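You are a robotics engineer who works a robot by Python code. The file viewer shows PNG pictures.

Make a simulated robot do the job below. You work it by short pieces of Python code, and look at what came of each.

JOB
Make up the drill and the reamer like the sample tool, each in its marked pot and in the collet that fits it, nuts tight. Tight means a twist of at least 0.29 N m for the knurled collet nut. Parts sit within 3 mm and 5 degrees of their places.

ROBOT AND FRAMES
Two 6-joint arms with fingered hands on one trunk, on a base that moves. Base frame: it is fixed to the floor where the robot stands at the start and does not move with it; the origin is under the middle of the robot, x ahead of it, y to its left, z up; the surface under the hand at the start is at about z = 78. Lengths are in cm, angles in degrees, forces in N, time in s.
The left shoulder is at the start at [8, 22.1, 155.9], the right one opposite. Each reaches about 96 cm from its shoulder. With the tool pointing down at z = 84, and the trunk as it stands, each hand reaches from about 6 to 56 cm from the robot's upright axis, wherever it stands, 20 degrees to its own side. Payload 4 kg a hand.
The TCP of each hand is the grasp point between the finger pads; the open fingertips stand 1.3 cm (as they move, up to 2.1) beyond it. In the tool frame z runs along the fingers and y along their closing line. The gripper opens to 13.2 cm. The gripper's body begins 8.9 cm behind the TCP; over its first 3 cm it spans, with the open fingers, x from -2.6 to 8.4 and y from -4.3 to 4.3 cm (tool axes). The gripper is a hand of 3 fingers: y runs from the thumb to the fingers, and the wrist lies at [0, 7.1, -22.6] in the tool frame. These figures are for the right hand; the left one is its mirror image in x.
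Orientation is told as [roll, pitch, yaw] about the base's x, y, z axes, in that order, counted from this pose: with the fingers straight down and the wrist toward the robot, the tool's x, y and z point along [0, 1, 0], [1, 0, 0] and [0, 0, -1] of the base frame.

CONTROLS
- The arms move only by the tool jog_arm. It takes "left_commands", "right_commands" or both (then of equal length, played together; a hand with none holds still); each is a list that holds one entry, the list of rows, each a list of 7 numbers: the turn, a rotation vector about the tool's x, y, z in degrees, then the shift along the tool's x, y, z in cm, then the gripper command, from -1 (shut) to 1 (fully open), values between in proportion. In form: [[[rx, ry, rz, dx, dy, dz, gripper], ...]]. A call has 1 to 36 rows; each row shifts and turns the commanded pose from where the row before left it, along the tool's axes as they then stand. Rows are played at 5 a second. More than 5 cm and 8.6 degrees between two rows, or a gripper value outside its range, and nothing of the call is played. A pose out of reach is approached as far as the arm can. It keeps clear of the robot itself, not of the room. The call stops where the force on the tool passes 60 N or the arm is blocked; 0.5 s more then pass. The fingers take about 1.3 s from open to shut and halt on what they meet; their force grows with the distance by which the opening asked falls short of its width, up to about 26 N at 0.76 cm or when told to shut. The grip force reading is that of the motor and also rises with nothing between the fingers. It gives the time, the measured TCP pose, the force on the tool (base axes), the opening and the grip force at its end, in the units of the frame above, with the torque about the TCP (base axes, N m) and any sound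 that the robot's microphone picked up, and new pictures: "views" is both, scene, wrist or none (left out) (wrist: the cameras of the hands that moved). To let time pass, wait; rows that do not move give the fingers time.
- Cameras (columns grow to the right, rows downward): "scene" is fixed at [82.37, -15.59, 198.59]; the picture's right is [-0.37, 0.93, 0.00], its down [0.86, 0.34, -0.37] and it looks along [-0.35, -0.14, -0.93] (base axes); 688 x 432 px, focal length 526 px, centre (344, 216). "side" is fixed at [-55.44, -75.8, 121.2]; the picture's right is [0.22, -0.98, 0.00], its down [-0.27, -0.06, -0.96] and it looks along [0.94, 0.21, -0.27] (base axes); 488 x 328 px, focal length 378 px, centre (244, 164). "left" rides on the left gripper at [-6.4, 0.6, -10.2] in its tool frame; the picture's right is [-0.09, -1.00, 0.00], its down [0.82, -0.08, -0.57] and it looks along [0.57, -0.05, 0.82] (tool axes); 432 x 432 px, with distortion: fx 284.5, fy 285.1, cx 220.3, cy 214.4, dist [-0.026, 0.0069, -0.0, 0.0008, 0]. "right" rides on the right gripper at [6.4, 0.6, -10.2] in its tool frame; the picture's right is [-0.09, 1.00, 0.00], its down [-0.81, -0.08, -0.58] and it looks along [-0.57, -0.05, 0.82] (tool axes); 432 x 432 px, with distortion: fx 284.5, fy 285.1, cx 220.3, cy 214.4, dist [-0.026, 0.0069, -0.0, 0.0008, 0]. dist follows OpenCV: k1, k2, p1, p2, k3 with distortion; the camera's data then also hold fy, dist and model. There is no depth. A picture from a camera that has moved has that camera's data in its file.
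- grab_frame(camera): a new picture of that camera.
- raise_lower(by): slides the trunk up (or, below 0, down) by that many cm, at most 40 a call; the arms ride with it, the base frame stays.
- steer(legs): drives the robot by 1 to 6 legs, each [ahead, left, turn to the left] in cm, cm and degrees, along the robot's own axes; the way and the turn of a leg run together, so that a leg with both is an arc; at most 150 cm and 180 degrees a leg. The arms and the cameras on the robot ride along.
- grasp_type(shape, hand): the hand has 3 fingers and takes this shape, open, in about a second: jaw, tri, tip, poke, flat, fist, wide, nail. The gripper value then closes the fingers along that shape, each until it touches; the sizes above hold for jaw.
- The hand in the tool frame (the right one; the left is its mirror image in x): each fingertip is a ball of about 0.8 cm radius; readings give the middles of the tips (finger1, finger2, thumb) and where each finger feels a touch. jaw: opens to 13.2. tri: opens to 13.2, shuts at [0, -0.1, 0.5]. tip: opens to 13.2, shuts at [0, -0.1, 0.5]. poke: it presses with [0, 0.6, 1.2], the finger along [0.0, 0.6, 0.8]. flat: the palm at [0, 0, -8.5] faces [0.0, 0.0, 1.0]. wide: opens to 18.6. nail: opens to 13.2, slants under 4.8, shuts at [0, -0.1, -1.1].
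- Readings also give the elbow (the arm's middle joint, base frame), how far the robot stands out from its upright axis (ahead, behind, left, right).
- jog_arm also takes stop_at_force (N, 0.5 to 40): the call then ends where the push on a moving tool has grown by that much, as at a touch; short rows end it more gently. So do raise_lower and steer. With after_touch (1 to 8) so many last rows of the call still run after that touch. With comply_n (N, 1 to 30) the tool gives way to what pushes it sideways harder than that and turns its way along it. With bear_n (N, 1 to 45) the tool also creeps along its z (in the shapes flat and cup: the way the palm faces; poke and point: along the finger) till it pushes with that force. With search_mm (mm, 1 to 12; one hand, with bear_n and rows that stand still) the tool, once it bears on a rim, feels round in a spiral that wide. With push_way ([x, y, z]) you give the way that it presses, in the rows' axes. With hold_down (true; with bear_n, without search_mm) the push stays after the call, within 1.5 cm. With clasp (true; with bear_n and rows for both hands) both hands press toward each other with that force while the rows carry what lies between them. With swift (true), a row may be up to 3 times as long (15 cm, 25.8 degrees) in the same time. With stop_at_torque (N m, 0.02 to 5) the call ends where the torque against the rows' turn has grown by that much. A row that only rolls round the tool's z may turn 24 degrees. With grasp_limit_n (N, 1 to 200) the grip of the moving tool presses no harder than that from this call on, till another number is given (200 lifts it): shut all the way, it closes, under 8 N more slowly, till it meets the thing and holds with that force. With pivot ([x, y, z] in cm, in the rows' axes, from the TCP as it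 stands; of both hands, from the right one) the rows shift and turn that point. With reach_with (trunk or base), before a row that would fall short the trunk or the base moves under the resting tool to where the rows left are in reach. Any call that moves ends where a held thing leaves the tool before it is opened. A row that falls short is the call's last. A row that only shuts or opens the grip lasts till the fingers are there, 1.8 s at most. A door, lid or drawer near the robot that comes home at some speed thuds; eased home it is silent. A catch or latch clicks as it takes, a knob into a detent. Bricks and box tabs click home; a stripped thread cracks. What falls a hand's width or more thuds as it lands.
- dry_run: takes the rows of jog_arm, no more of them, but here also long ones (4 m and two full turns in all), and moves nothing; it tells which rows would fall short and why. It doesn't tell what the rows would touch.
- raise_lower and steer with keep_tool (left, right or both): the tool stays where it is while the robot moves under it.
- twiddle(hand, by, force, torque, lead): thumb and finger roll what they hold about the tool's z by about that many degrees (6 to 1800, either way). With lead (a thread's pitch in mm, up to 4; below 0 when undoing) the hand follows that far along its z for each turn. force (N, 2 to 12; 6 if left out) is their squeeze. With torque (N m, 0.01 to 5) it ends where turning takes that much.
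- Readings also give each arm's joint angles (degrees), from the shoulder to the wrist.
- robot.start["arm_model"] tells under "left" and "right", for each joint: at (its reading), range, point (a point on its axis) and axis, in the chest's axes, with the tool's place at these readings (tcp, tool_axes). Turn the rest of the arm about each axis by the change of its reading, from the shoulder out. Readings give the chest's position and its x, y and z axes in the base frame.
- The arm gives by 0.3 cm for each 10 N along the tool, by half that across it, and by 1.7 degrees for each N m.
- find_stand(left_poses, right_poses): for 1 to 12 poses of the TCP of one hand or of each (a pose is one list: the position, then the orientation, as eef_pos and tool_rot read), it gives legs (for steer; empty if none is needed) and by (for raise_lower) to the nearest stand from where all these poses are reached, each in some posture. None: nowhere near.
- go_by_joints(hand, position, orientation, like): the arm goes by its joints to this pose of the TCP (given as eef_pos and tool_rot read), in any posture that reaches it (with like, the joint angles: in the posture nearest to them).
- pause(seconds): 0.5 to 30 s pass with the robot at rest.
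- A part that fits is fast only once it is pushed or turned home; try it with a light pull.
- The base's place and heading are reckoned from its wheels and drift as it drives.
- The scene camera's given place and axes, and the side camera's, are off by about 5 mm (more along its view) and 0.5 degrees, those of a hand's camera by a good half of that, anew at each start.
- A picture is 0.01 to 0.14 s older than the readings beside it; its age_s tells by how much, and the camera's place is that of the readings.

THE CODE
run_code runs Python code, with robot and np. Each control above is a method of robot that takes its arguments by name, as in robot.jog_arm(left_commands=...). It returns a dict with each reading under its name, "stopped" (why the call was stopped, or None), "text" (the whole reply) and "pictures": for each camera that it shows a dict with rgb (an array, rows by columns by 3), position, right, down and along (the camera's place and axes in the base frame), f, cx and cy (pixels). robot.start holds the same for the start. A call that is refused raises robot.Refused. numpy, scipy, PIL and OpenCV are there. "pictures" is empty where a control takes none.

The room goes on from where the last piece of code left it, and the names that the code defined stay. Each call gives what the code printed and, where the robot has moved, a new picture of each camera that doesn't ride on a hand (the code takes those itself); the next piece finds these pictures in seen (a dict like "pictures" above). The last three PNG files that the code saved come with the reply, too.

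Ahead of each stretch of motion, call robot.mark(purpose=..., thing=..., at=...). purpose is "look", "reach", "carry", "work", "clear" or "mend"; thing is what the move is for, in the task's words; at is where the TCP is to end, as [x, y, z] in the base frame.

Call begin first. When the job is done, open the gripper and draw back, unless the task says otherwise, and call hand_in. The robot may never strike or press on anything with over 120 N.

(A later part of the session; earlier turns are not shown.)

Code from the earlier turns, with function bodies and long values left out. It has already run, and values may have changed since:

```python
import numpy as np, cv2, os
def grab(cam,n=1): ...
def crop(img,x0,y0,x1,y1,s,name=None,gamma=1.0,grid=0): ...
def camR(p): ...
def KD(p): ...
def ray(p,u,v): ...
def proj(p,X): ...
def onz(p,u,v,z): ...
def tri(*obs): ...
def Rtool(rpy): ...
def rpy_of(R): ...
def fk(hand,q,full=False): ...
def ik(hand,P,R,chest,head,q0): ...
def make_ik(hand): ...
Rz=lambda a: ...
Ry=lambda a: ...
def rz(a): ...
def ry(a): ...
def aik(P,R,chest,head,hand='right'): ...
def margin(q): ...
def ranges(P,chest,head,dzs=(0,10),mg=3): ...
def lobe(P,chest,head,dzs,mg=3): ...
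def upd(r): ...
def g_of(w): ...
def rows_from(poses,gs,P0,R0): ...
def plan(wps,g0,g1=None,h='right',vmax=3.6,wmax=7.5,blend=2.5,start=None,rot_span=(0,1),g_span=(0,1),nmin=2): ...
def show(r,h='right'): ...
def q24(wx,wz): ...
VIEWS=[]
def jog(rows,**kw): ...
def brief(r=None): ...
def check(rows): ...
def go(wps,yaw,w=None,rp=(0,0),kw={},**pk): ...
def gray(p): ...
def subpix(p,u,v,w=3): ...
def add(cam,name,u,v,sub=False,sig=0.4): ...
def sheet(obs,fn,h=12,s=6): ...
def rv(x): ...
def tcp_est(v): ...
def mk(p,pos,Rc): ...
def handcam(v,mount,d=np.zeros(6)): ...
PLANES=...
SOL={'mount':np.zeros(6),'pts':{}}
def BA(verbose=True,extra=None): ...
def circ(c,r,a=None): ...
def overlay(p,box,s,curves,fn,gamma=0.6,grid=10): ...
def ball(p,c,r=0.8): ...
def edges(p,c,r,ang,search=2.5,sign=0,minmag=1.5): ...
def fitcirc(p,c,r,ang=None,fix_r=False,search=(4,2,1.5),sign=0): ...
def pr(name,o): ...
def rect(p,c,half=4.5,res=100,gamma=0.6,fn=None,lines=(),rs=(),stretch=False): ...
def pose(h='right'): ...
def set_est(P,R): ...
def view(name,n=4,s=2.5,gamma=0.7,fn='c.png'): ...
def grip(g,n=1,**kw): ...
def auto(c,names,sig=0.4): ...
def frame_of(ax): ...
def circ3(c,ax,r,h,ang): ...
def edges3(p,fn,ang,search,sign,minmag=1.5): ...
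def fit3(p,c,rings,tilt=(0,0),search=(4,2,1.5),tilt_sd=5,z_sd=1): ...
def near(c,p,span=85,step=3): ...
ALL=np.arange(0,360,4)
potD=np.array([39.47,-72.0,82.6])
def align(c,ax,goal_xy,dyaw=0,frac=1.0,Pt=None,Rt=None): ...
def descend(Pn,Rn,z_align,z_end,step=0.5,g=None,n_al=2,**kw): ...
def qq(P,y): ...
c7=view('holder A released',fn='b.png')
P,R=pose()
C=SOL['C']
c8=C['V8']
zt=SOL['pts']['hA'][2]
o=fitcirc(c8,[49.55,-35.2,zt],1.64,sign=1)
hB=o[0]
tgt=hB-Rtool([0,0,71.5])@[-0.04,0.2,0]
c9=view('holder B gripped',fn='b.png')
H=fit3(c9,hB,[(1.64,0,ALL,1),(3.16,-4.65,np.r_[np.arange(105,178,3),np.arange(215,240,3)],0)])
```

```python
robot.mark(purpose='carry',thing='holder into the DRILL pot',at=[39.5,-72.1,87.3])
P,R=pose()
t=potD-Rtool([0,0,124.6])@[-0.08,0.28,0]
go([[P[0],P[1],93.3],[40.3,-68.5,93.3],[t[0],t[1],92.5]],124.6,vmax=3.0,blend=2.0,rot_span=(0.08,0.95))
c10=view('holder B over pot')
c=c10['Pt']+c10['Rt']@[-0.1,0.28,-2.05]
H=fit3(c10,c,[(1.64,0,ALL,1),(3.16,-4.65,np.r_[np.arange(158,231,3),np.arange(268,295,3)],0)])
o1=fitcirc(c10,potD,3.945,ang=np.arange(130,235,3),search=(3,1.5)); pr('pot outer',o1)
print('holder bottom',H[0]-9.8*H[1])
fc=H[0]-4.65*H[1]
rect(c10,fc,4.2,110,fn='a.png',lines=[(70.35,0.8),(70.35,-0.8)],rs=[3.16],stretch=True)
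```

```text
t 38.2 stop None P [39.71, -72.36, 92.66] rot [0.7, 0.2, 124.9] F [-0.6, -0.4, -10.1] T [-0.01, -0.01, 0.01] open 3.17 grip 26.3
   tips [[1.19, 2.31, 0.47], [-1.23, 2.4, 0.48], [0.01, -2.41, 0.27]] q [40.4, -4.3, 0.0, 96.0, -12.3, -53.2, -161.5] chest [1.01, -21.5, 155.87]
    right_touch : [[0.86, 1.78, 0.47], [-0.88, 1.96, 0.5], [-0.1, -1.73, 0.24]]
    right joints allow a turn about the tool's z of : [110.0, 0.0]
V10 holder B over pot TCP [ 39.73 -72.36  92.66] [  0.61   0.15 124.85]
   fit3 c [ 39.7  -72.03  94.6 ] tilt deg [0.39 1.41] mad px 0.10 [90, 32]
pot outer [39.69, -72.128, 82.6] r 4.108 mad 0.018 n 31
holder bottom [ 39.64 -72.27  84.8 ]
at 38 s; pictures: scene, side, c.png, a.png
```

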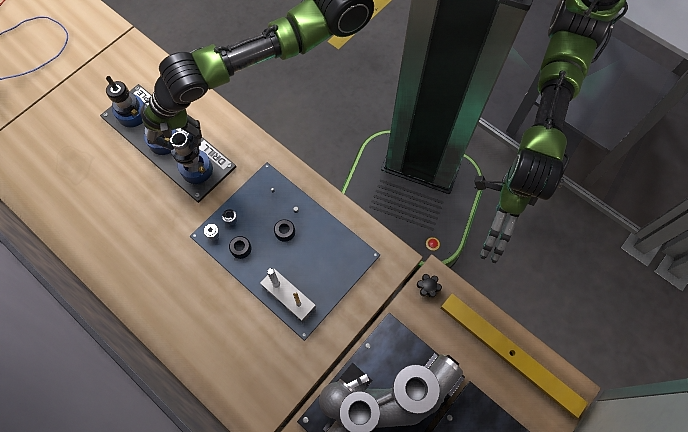

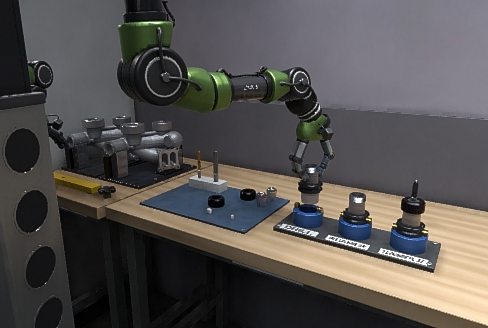

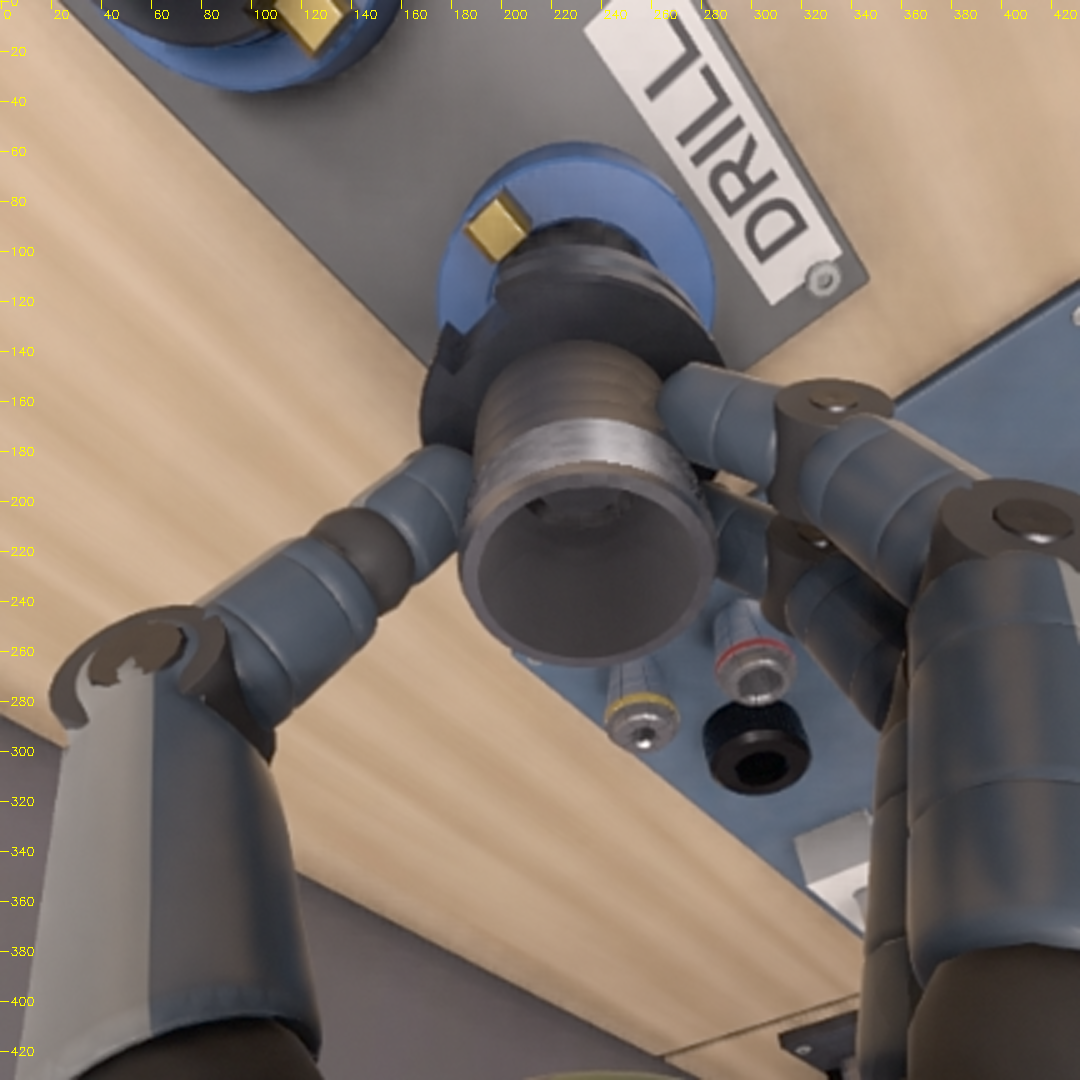

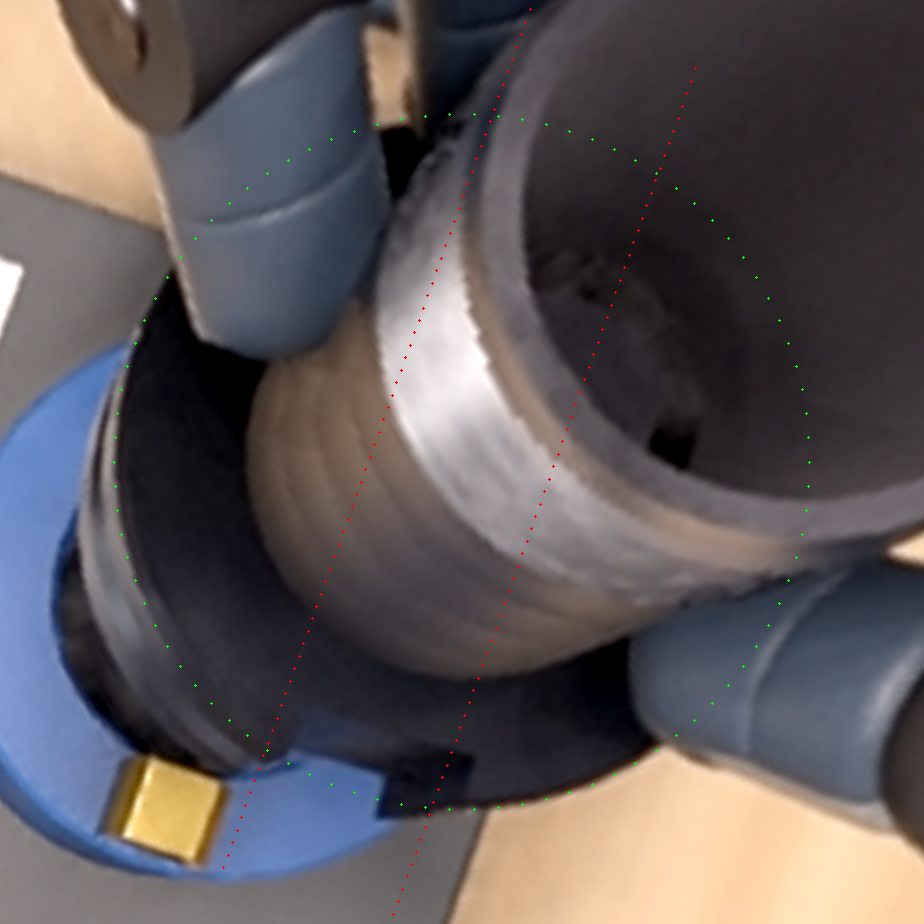

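```python
auto(c10,['Dr_b','Dr_d']); add('V10','s_nd',328.6,111,sig=.6)
auto(c9,['blk_a','blk_b','blk_d'])
BA(False); C=SOL['C']
for k in C: C[k]['key']=k
c10=C['V10']; c9=C['V9']; set_est(c10['Pt'],c10['Rt']); print(c10['Pt'],rpy_of(c10['Rt']))
zp=SOL['pts']['Re_a'][2]+3.39; print(zp)
o=fitcirc(C['V1'],[39.5,-72,zp],2.45,sign=1,search=(2,1.5)); pr('potD V1',o); potD=o[0]
pr('potD V10',fitcirc(c10,potD,3.945,ang=np.r_[np.arange(130,235,3),np.arange(270,320,3)],search=(2,1.5),fix_r=True))
pr('potD V10 inner',fitcirc(c10,potD,2.45,ang=np.r_[np.arange(160,235,3)],search=(2,1.5),fix_r=True))
H=fit3(c10,H[0],[(1.64,0,ALL,1),(3.16,-4.65,np.r_[np.arange(150,231,3),np.arange(272,300,3)],0)])
H9=fit3(c9,hB,[(1.64,0,ALL,1),(3.16,-4.65,np.r_[np.arange(105,178,3),np.arange(215,240,3)],0)])
rect(c9,H9[0]-4.65*H9[1],4.2,110,fn='a.png',lines=[(17,0.8),(17,-0.8)],rs=[3.16],stretch=True)
rect(c10,H[0]-4.65*H[1],4.2,110,gamma=0.4,fn='b.png',lines=[(74,0.8),(74,-0.8)],rs=[3.16],stretch=True)
overlay(c10,(160,45,300,200),7,H[2]+[circ(potD,3.945),circ(potD,2.45)],'c.png',gamma=0.45)
```

```text
mount [ 0.12 -0.3   0.01  0.17 -0.29 -0.06] sd [0.06 0.07 0.27 0.12 0.11 0.11] odo [ 0.02  0.16 -0.02] cost 31.864624034979556 161
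[ 39.74 -72.34  92.68] [  0.6    0.14 124.84]
82.46362123074381
potD V1 [39.541, -72.093, 82.464] r 2.463 mad 0.011 n 90
potD V10 [39.543, -72.11, 82.464] r 3.945 mad 0.019 n 47
potD V10 inner [39.465, -72.054, 82.464] r 2.450 mad 0.007 n 25
   fit3 c [ 39.78 -72.03  94.62] tilt deg [0.36 1.34] mad px 0.10 [90, 36]
   fit3 c [ 49.67 -35.14  88.49] tilt deg [-0.01 -0.13] mad px 0.09 [90, 26]
at 38 s; pictures: a.png, b.png, c.png
```

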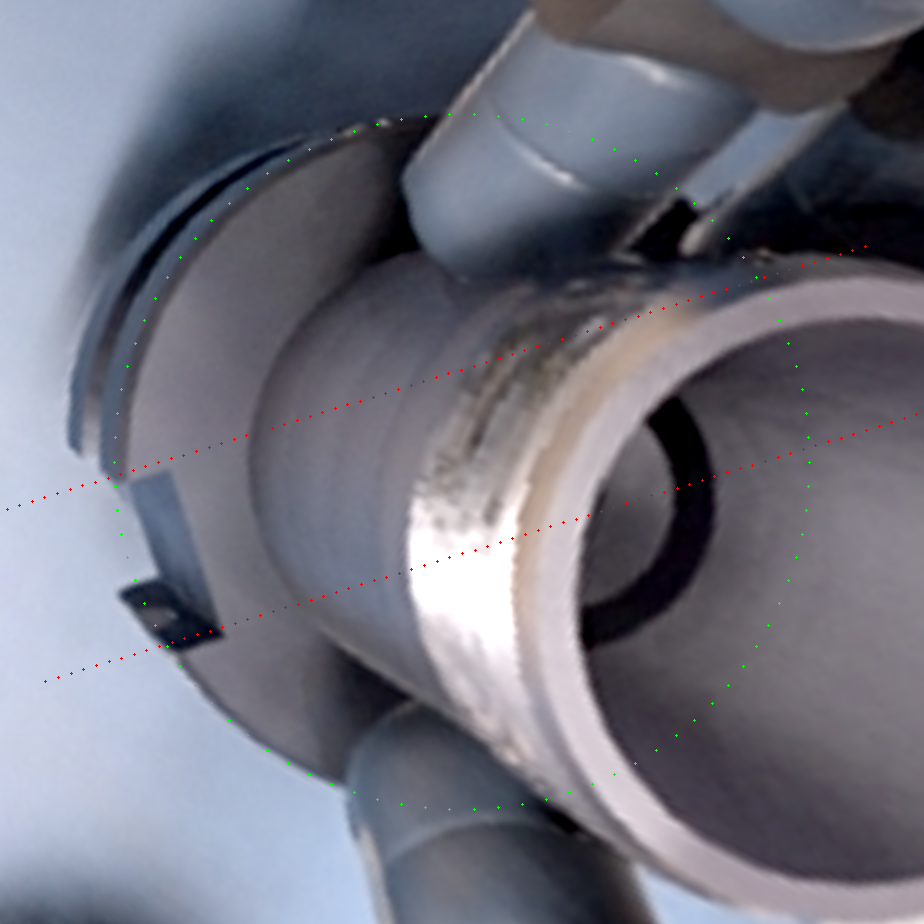

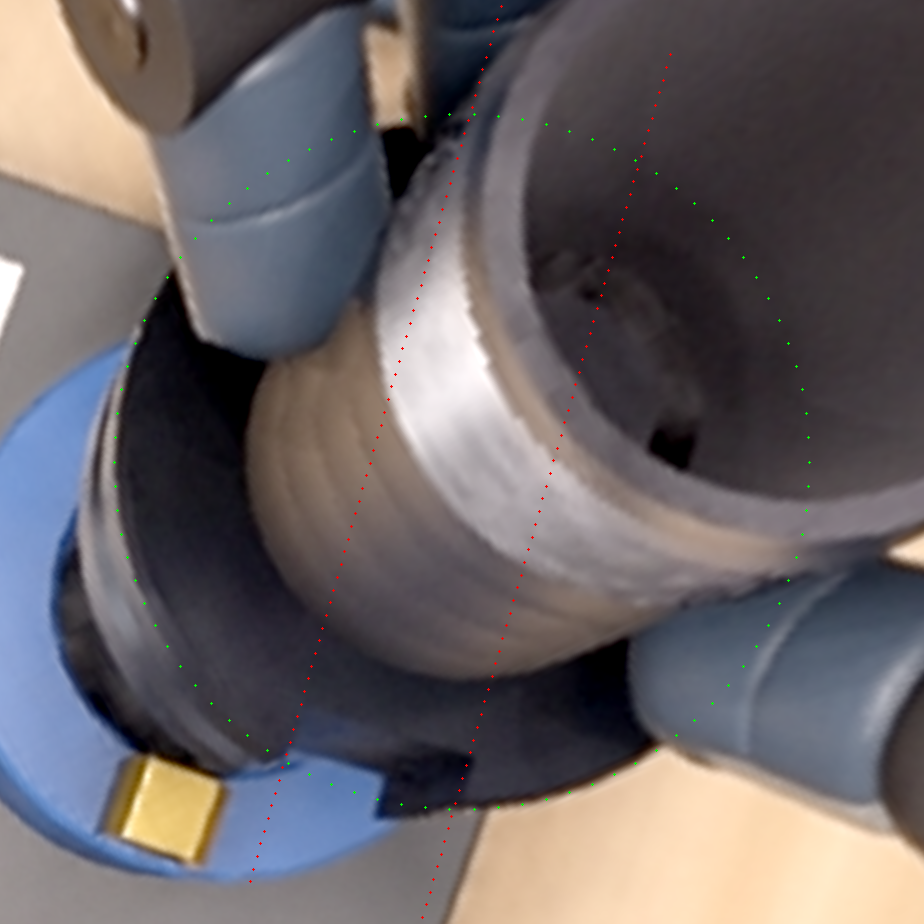

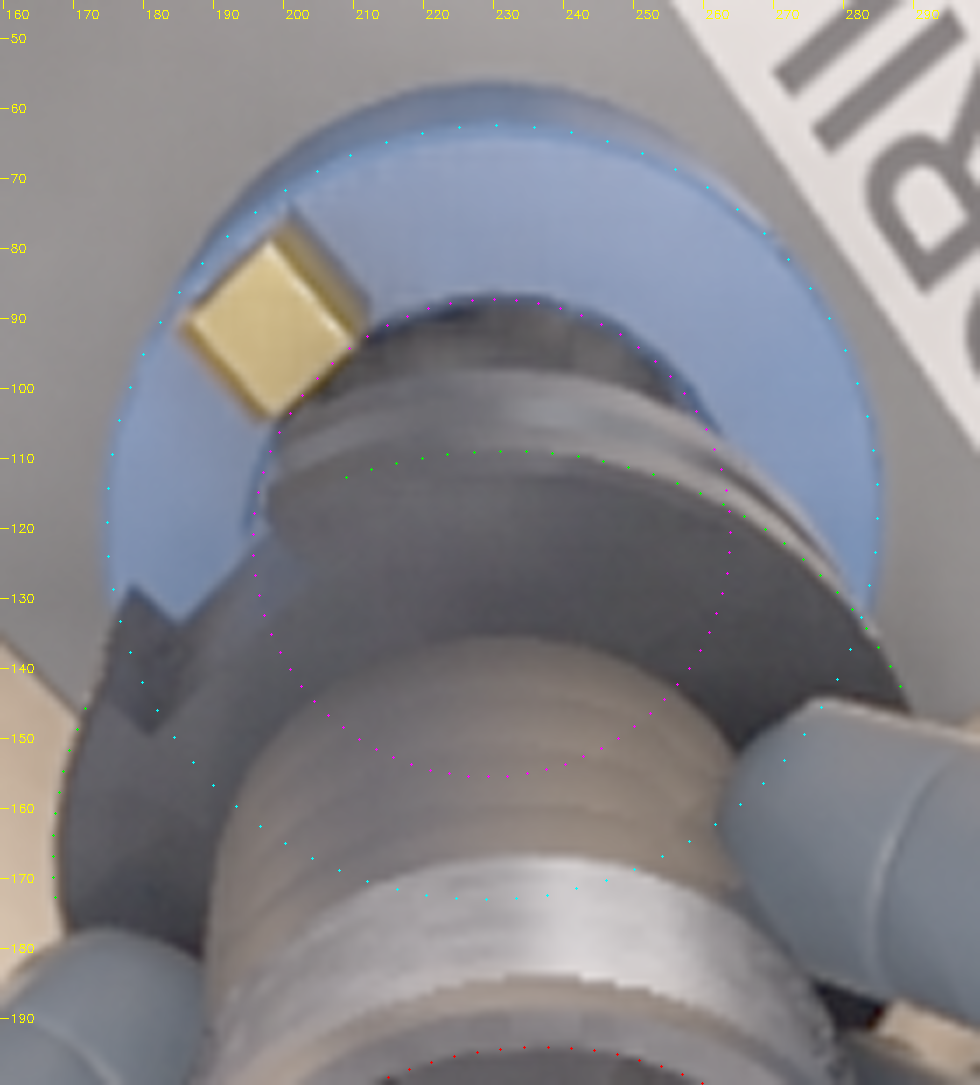

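```python
Pn,Rn=align(H[0],H[1],[39.53,-72.09],dyaw=-4.4)
print(Pn,rpy_of(Rn))
descend(Pn,Rn,91.6,86.95,step=0.4,stop_at_force=9)
c11=view('holder B lowered')
```

```text
[ 39.48 -72.35  92.68] [ -0.47  -0.76 120.44]
t 41.4 stop stopped in row 13 (right hand): the force on the tool changed by as much as was asked; the commanded pose now lies on the row's line, as far along as the tool got P [39.54, -72.36, 88.39] rot [-0.7, -0.8, 120.5] F [-0.1, 0.0, -10.8] T [0.02, 0.0, -0.01] open 3.17 grip 26.5
   tips [[1.19, 2.31, 0.47], [-1.23, 2.4, 0.48], [-0.02, -2.27, 0.27]] q [40.8, -3.0, 0.0, 87.5, -15.3, -47.6, -154.4] chest [1.02, -21.54, 155.86]
    right_touch : [[0.88, 1.87, 0.54], [-0.89, 2.04, 0.47], [-0.11, -1.67, 0.33]]
    right joints allow a turn about the tool's z of : [130.0, -10.0]
    stopped in row 13 (right hand) : the force on the tool changed by as much as was asked; the commanded pose now lies on the row's line, as far along as the tool got
V11 holder B lowered TCP [ 39.62 -72.35  88.31] [ -0.68  -0.84 120.43]
at 41 s; pictures: scene, side, c.png
```

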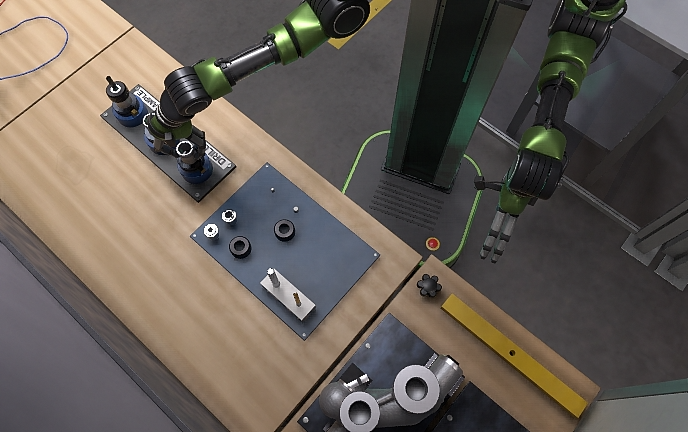

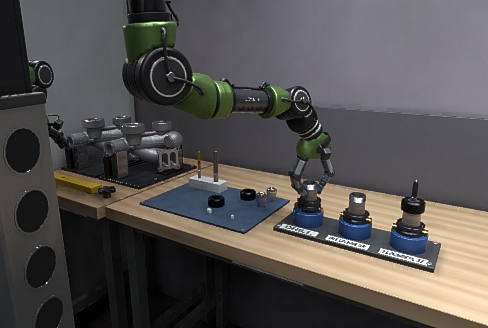

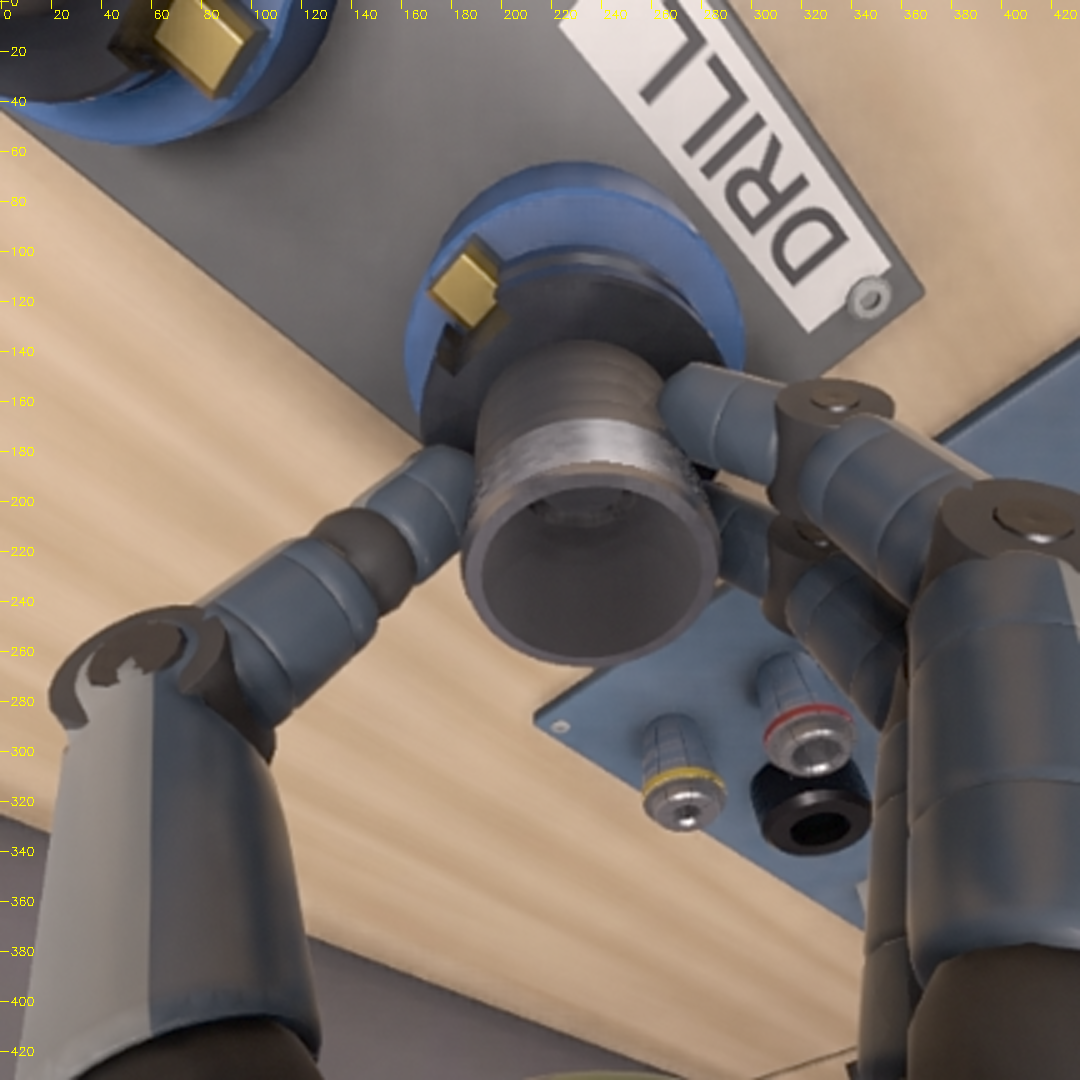

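```python
H=fit3(c11,[39.58,-72.05,90.3],[(1.64,0,ALL,1),(3.16,-4.65,np.r_[np.arange(150,231,3),np.arange(272,300,3)],0)])
pr('potD V11',fitcirc(c11,potD,3.945,ang=np.r_[np.arange(130,235,3),np.arange(270,320,3)],search=(2,1.5),fix_r=True))
fc=H[0]-4.65*H[1]; print(fc)
def slotbox(c,ax,ang,h0,h1,w=0.8,r0=2.65,r1=3.06):
    d=np.array([np.cos(np.radians(ang)),np.sin(np.radians(ang)),0]); n=np.array([-d[1],d[0],0]); out=[]
    for h in(h0,h1):
        k=[c+ax*h+d*r1+n*w,c+ax*h+d*r0+n*w,c+ax*h+d*r0-n*w,c+ax*h+d*r1-n*w]
        out.append(np.vstack([np.linspace(k[i],k[i+1],10) for i in range(3)]))
    return out
up=np.array([0,0,1.])
overlay(c11,(160,85,220,160),14,slotbox(H[0],H[1],250.35,-4.65,-6.7)+slotbox(potD,up,250.35,0,1.2,w=0.68,r0=2.7,r1=3.9),'a.png',gamma=0.4)
crop(c11['rgbf'],160,85,220,160,14,'b.png',0.4,10)
crop(c11['rgbf'],20,0,120,60,10,'c.png',0.4,10)
```

```text
fit3 c [ 39.65 -72.06  90.25] tilt deg [-0.16  0.23] mad px 0.10 [90, 37]
potD V11 [39.573, -72.044, 82.464] r 3.945 mad 0.012 n 48
[ 39.66 -72.07  85.6 ]
at 41 s; pictures: a.png, b.png, c.png
```

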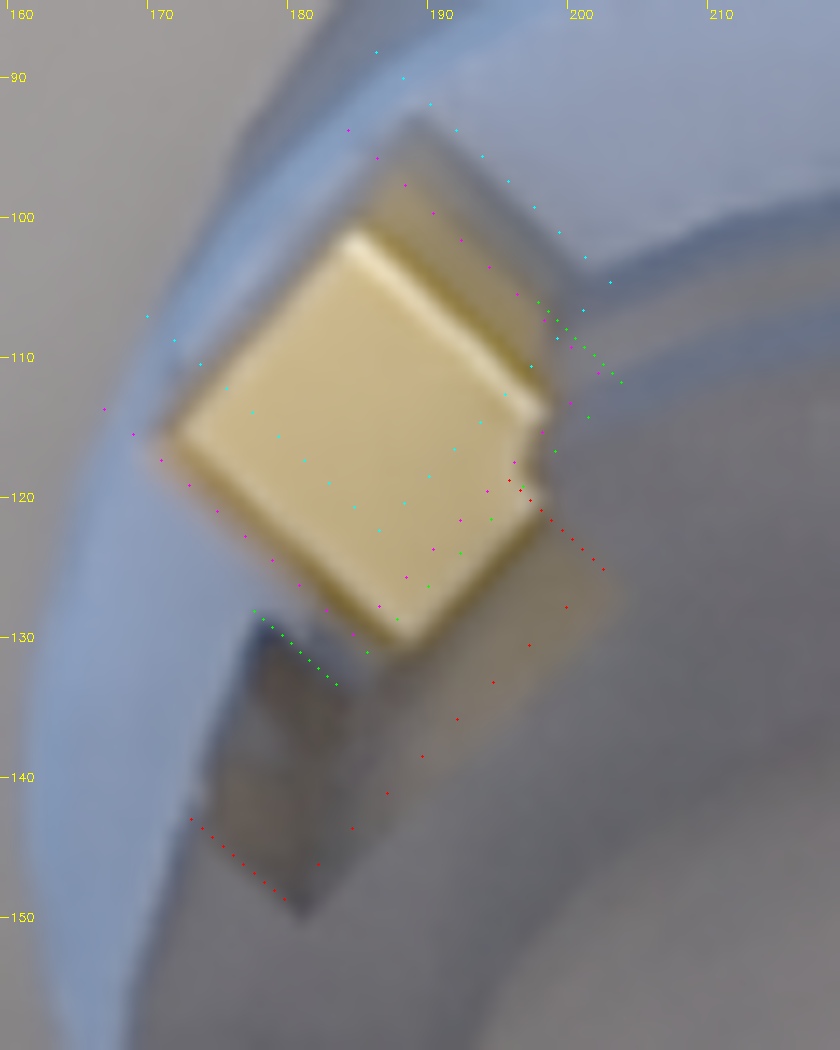

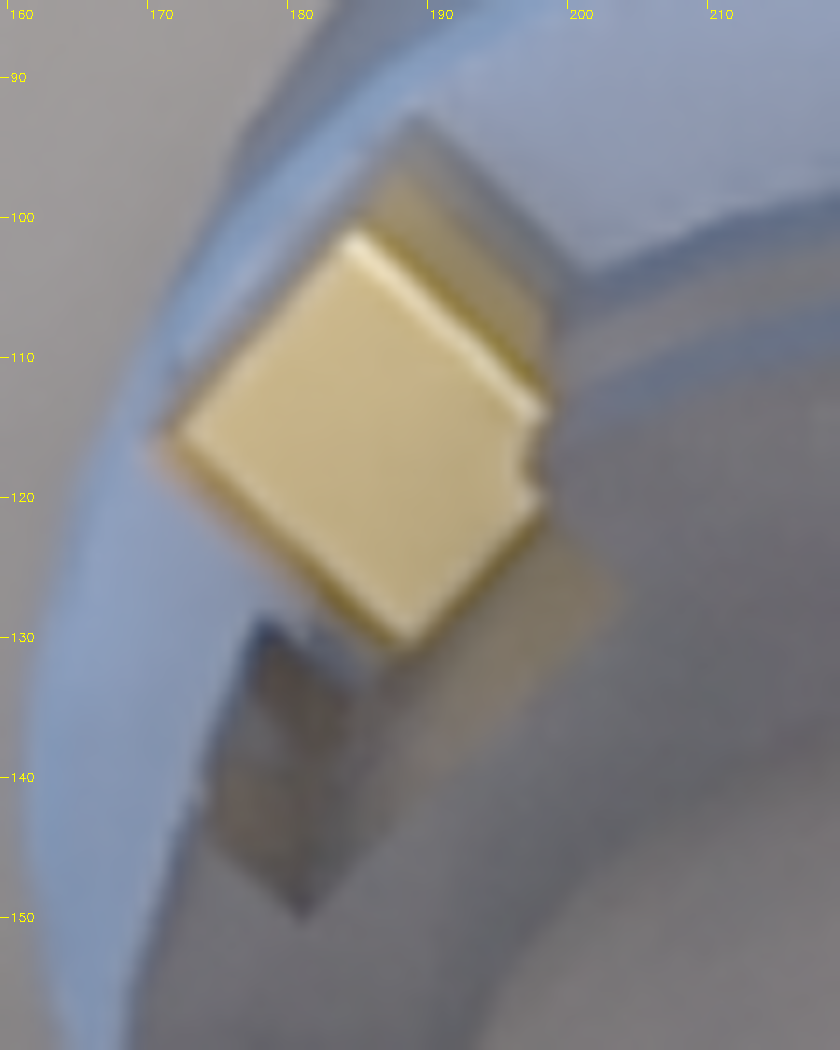

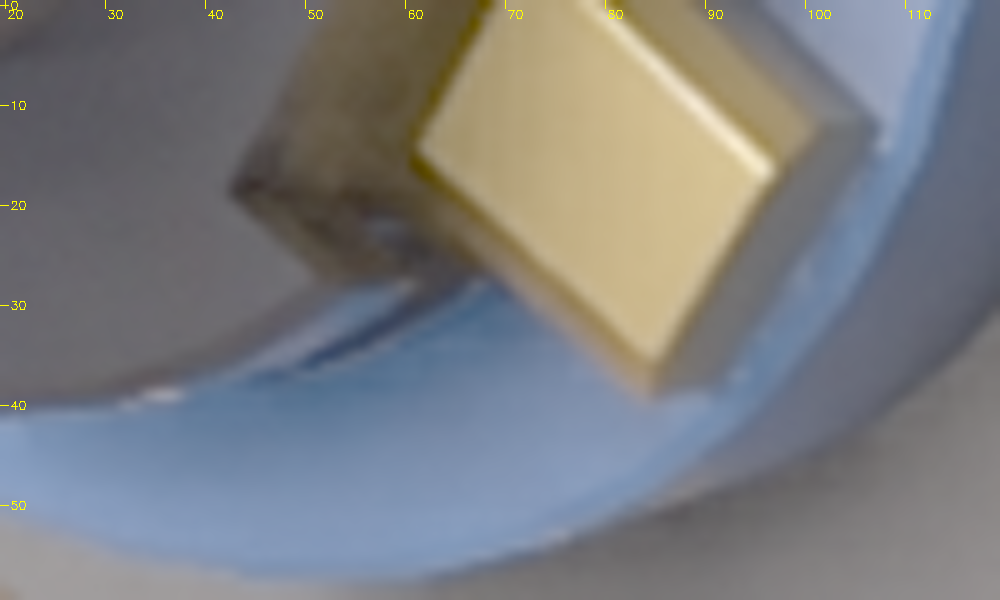

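```python
P,R=pose()
descend(P+[-0.10,0.03,0],R,P[2]-0.05,86.95,step=0.25,n_al=1,stop_at_force=12)
c12=view('holder B seated')
H=fit3(c12,[39.55,-72.05,c12['Pt'][2]+1.95],[(1.64,0,ALL,1),(3.16,-4.65,np.r_[np.arange(150,231,3),np.arange(272,300,3)],0)])
```

```text
t 43.3 stop None P [39.46, -72.37, 87.28] rot [-0.7, -0.8, 120.5] F [0.6, 0.8, -2.9] T [0.01, 0.01, 0.03] open 3.17 grip 26.3
   tips [[1.19, 2.31, 0.47], [-1.23, 2.4, 0.48], [0.0, -2.33, 0.34]] q [40.8, -2.6, 0.0, 85.2, -15.7, -45.8, -153.8] chest [1.02, -21.3, 155.83]
    right_touch : [[0.84, 1.93, 0.55], [-0.93, 2.03, 0.49], [-0.08, -1.66, 0.27]]
    right joints allow a turn about the tool's z of : [340.0, -10.0]
V12 holder B seated TCP [ 39.47 -72.36  87.24] [ -0.69  -0.82 120.49]
   fit3 c [ 39.51 -72.08  89.21] tilt deg [-0.04 -0.11] mad px 0.09 [90, 37]
at 43 s; pictures: scene, side, c.png
```

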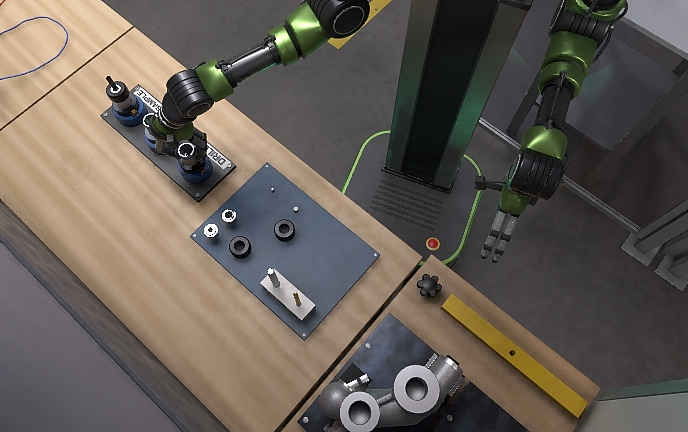

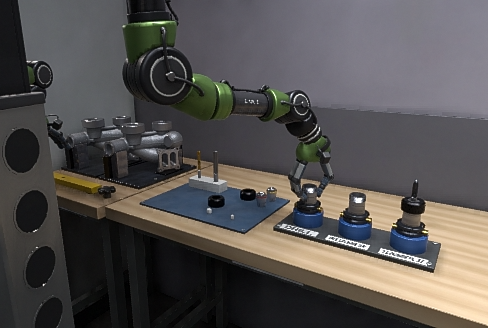

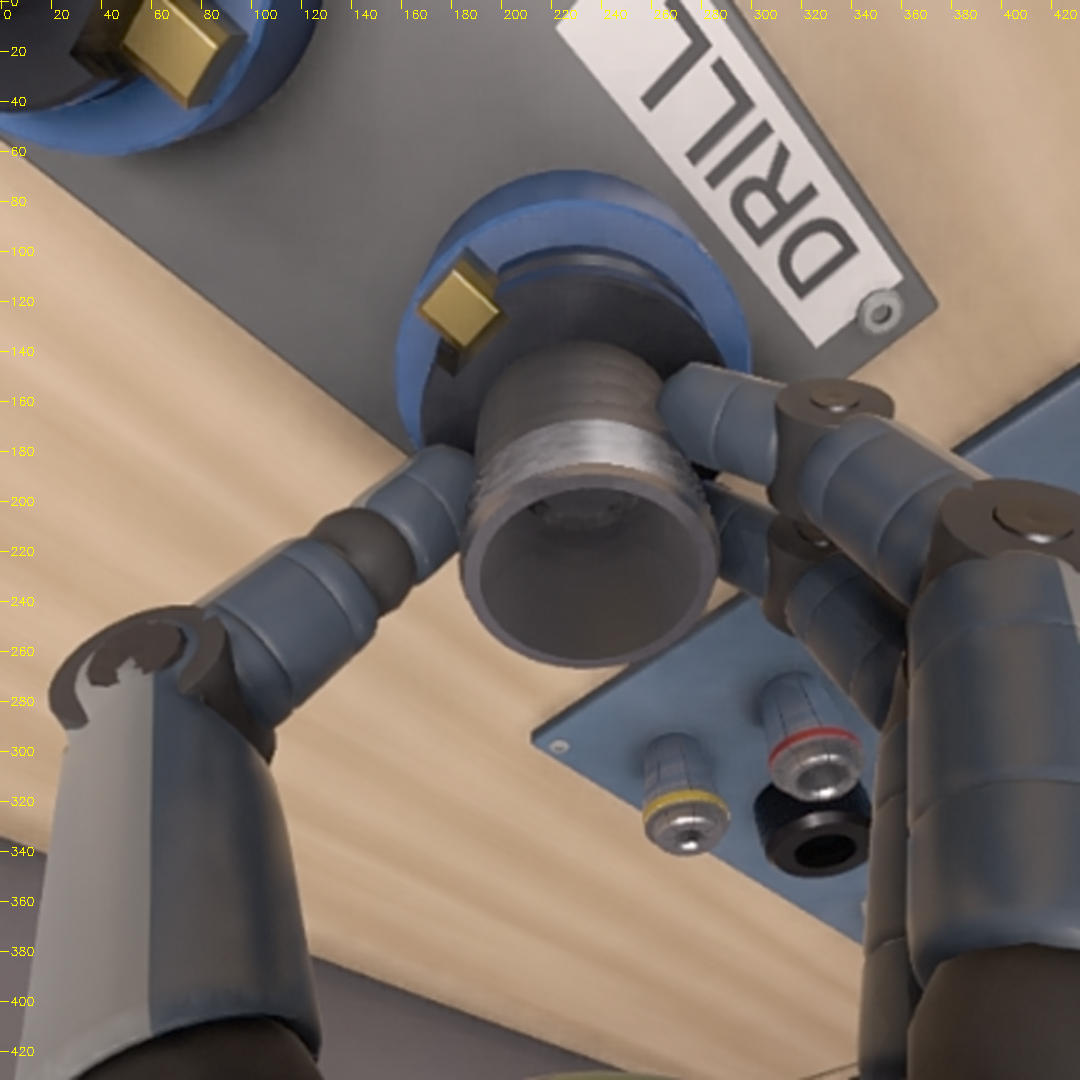

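```python
robot.mark(purpose='clear',thing='holder in the DRILL pot',at=[39.5,-72.35,87.3])
grip(g_of(5.8))
c13=view('holder B released',fn='b.png')
HD=fit3(c13,[39.52,-72.08,89.2],[(1.64,0,ALL,1),(3.16,-4.65,np.r_[np.arange(150,231,3),np.arange(272,300,3)],0)])
cS=SOL['C']['S']
cB=tri((cS,228.6,215),(c13,*[329.5,309.5]),(C['V10'],305,274))[0]; cY=tri((cS,210.6,230),(c13,275.5,335.5),(C['V10'],257.3,294.5))[0]; print(cB,cY)
robot.mark(purpose='reach',thing='red collet for the reamer',at=[float(cB[0]),float(cB[1]),82.3])
P,R=pose()
go([[P[0],P[1],92.3],[44,-65.5,92],[cB[0]-0.05,cB[1]-0.2,86.5]],82,w=5.4,blend=2.5,rot_span=(0.15,0.9),vmax=3)
c14=view('over red collet')
```

```text
t 46.2 stop None P [39.37, -72.29, 87.47] rot [-0.7, -0.9, 120.6] F [-0.4, 0.9, 0.1] T [-0.01, 0.0, -0.02] open 5.72 grip 0.0
   tips [[1.19, 3.69, 0.49], [-1.2, 3.71, 0.52], [0.04, -3.84, 0.38]] q [40.8, -2.7, 0.0, 85.4, -15.7, -45.9, -153.8] chest [0.98, -21.27, 155.82]
    right_mean force : [0.22, 0.3, -1.55]
    right joints allow a turn about the tool's z of : [150.0, -10.0]
V13 holder B released TCP [ 39.41 -72.25  87.38] [ -0.64  -0.89 120.5 ]
   fit3 c [ 39.54 -72.03  89.27] tilt deg [ 0.   -0.18] mad px 0.09 [90, 36]
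[ 48.81 -57.61  82.57] [ 53.9  -59.95  82.64]
t 48.7 stop None P [48.9, -57.82, 86.22] rot [-0.1, 0.2, 82.0] F [0.2, -0.6, 0.1] T [0.01, 0.01, -0.02] open 5.46 grip 0.1
   tips [[1.21, 3.68, 0.49], [-1.17, 3.65, 0.65], [-0.01, -3.53, 0.39]] q [10.4, 7.5, 0.0, 71.3, -40.9, -79.7, -84.4] chest [1.04, -21.31, 155.96]
    right joints allow a turn about the tool's z of : [270.0, -70.0]
V14 over red collet TCP [ 48.87 -57.82  86.19] [-0.1   0.14 82.01]
at 49 s; pictures: scene, side, b.png, c.png
```

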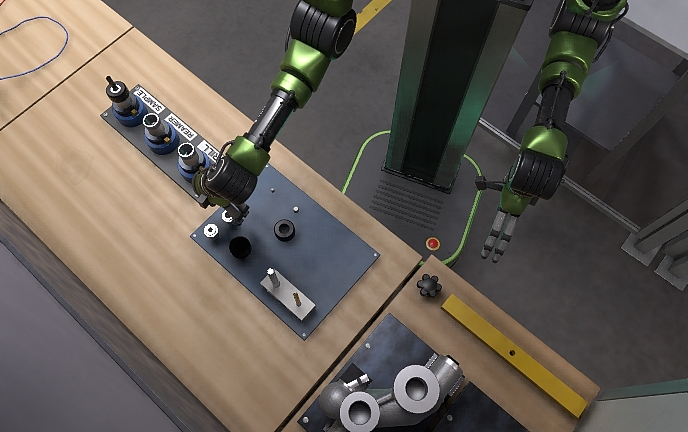

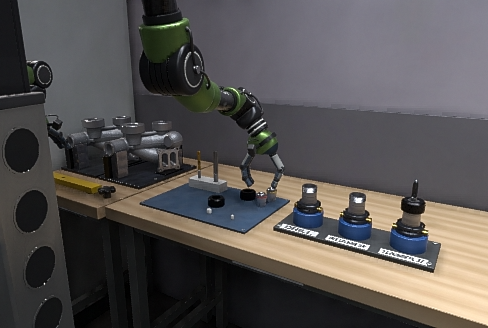

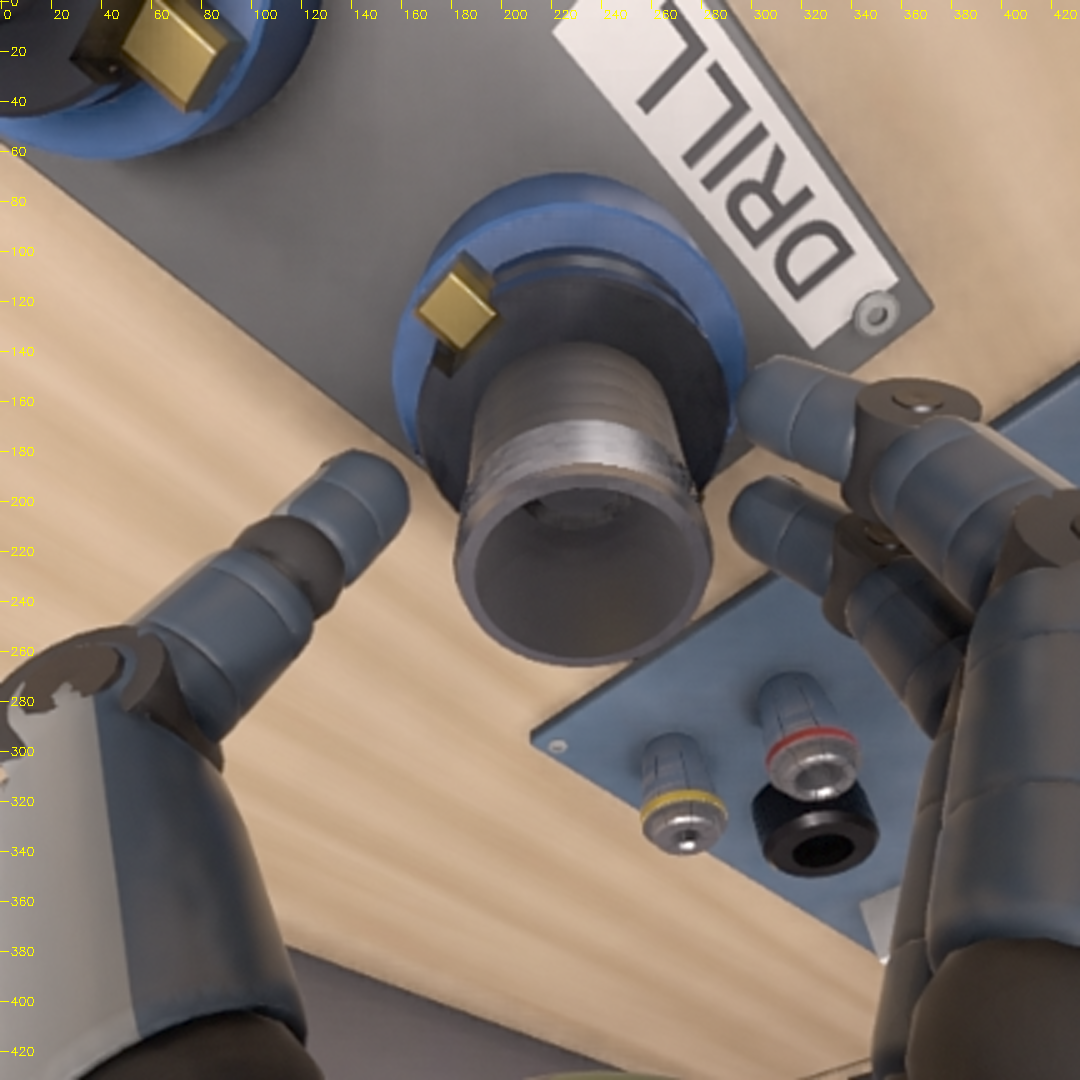

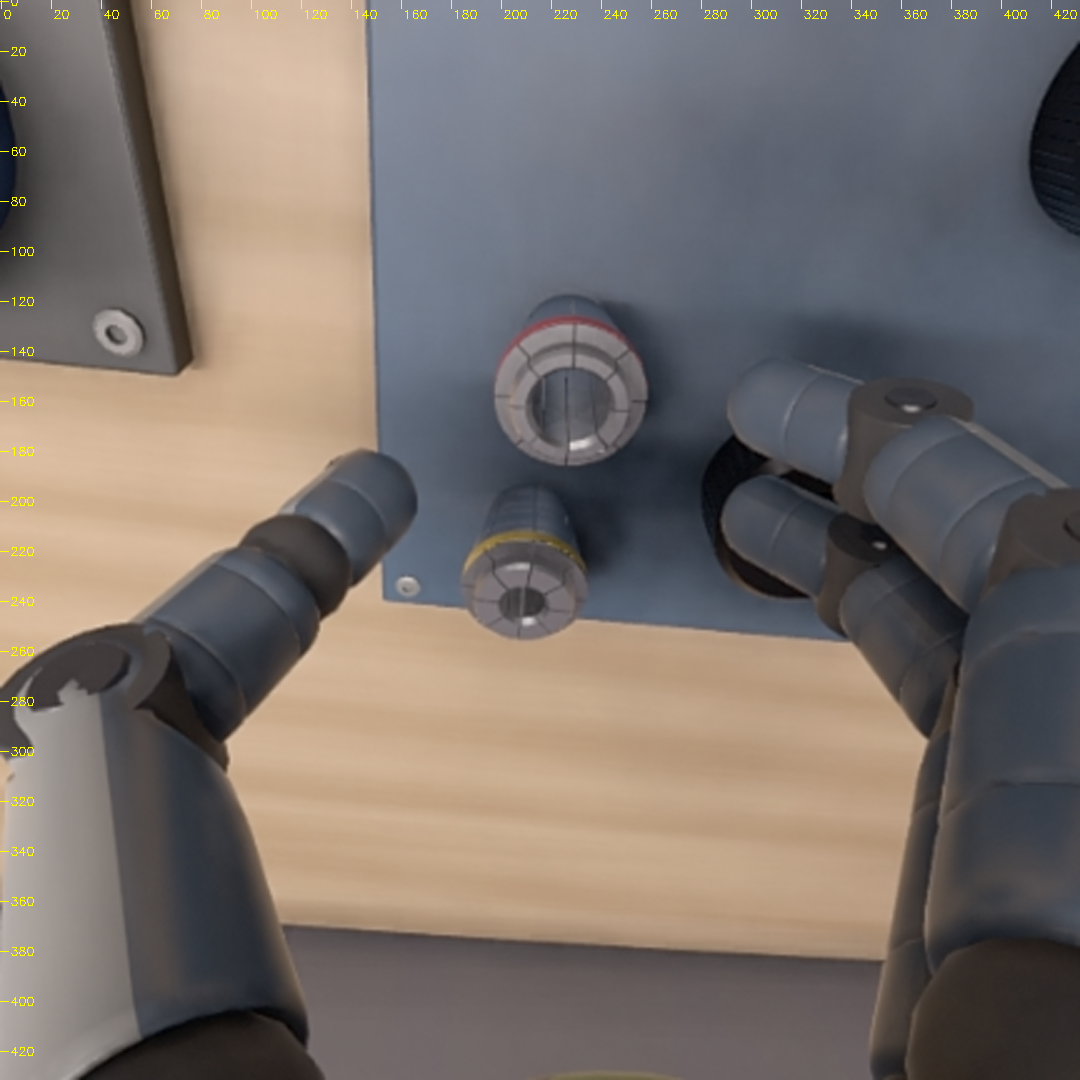

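```python
auto(c13,['Dr_b','Dr_d']); add('V13','s_nd',350.8,125,sig=.6); add('V13','t_fr',223.2,298,sig=.6)
add('V14','s_fd',46.7,132,sig=.6); add('V14','t_fr',162.6,233.8,sig=.6)
add('V14','cB',227.6,162.3,sig=.6); add('V14','cY',208.8,240.8,sig=.6); add('V13','cB',327.8,309,sig=.8); add('V13','cY',274.3,335,sig=.8); add('S','cB',228,214.3,sig=.6); add('S','cY',210,229.3,sig=.6)
add('V10','cB',305,273.3,sig=.8); add('V10','cY',257.3,294.3,sig=.8)
PLANES['col']=['cB','cY']
def refit():
    global C
    BA(False); C=SOL['C']
    for k in C: C[k]['key']=k
    k='V%d'%(len(VIEWS)-1)
    if k in C: set_est(C[k]['Pt'],C[k]['Rt'])
refit(); c14=C['V14']
print({k:SOL['pts'][k] for k in['hA','Re_a','t_fr','cB','cY','reamtop','reamfoot','drilltop','drillfoot','nut1','nut2']})
crop(c14['rgbf'],175,110,270,265,7,'a.png',0.7,10)
crop(c13['rgbf'],250,260,355,350,10,'b.png',0.7,10)
zc=SOL['pts']['cB'][2]
oB=fitcirc(c14,SOL['pts']['cB'],0.9,sign=1,search=(3,1.5)); pr('red mouth',oB)
oY=fitcirc(c14,SOL['pts']['cY'],0.55,sign=1,search=(3,1.5)); pr('yellow mouth',oY)
c9=C['V9']
for nme,row,(a,b) in(('reamfoot',300,(200,235)),('drillfoot',298,(295,322))):
    g=gray(c9)[row,a:b]; print(nme,g.round(0))
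    d=(SOL['pts'][nme]+[0,0,1]-c9['position'])@c9['along']; print('cm/px',d/284.5)
```

```text
mount [ 0.15 -0.33 -0.03  0.15 -0.32 -0.06] sd [0.05 0.06 0.27 0.12 0.11 0.1 ] odo [ 0.02  0.17 -0.03] cost 38.18835106622045 185
{'hA': array([ 41.32, -51.48,  88.52]), 'Re_a': array([ 30.33, -76.73,  79.1 ]), 't_fr': array([ 55.53, -64.58,  78.76]), 'cB': array([ 48.76, -57.8 ,  82.7 ]), 'cY': array([ 53.82, -60.12,  82.71]), 'reamtop': array([ 59.83, -40.59,  92.02]), 'reamfoot': array([ 59.84, -40.53,  81.64]), 'drilltop': array([ 62.06, -33.99,  90.85]), 'drillfoot': array([ 62.28, -33.94,  81.64]), 'nut1': array([ 46.69, -44.51,  81.  ]), 'nut2': array([ 54.31, -52.58,  81.  ])}
red mouth [48.829, -57.803, 82.702] r 0.946 mad 0.004 n 68
yellow mouth [53.778, -60.106, 82.707] r 0.535 mad 0.019 n 75
reamfoot [181. 180. 179. 181. 183. 182. 129. 104. 106. 109. 111. 113. 111. 108. 105. 102. 100. 100.  99. 100. 101. 101. 101.  99.  98.  95.  95.  99. 104.
 105. 103. 104. 106. 107. 109.]
cm/px 0.07712836649250915
drillfoot [145. 146. 146. 145. 145. 146. 144. 114. 103. 106. 106. 105. 103.  99.  96.  93.  92.  93.  92.  91.  92. 115. 127. 128. 129. 130. 131.]
cm/px 0.07624260792371543
at 49 s; pictures: a.png, b.png
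```

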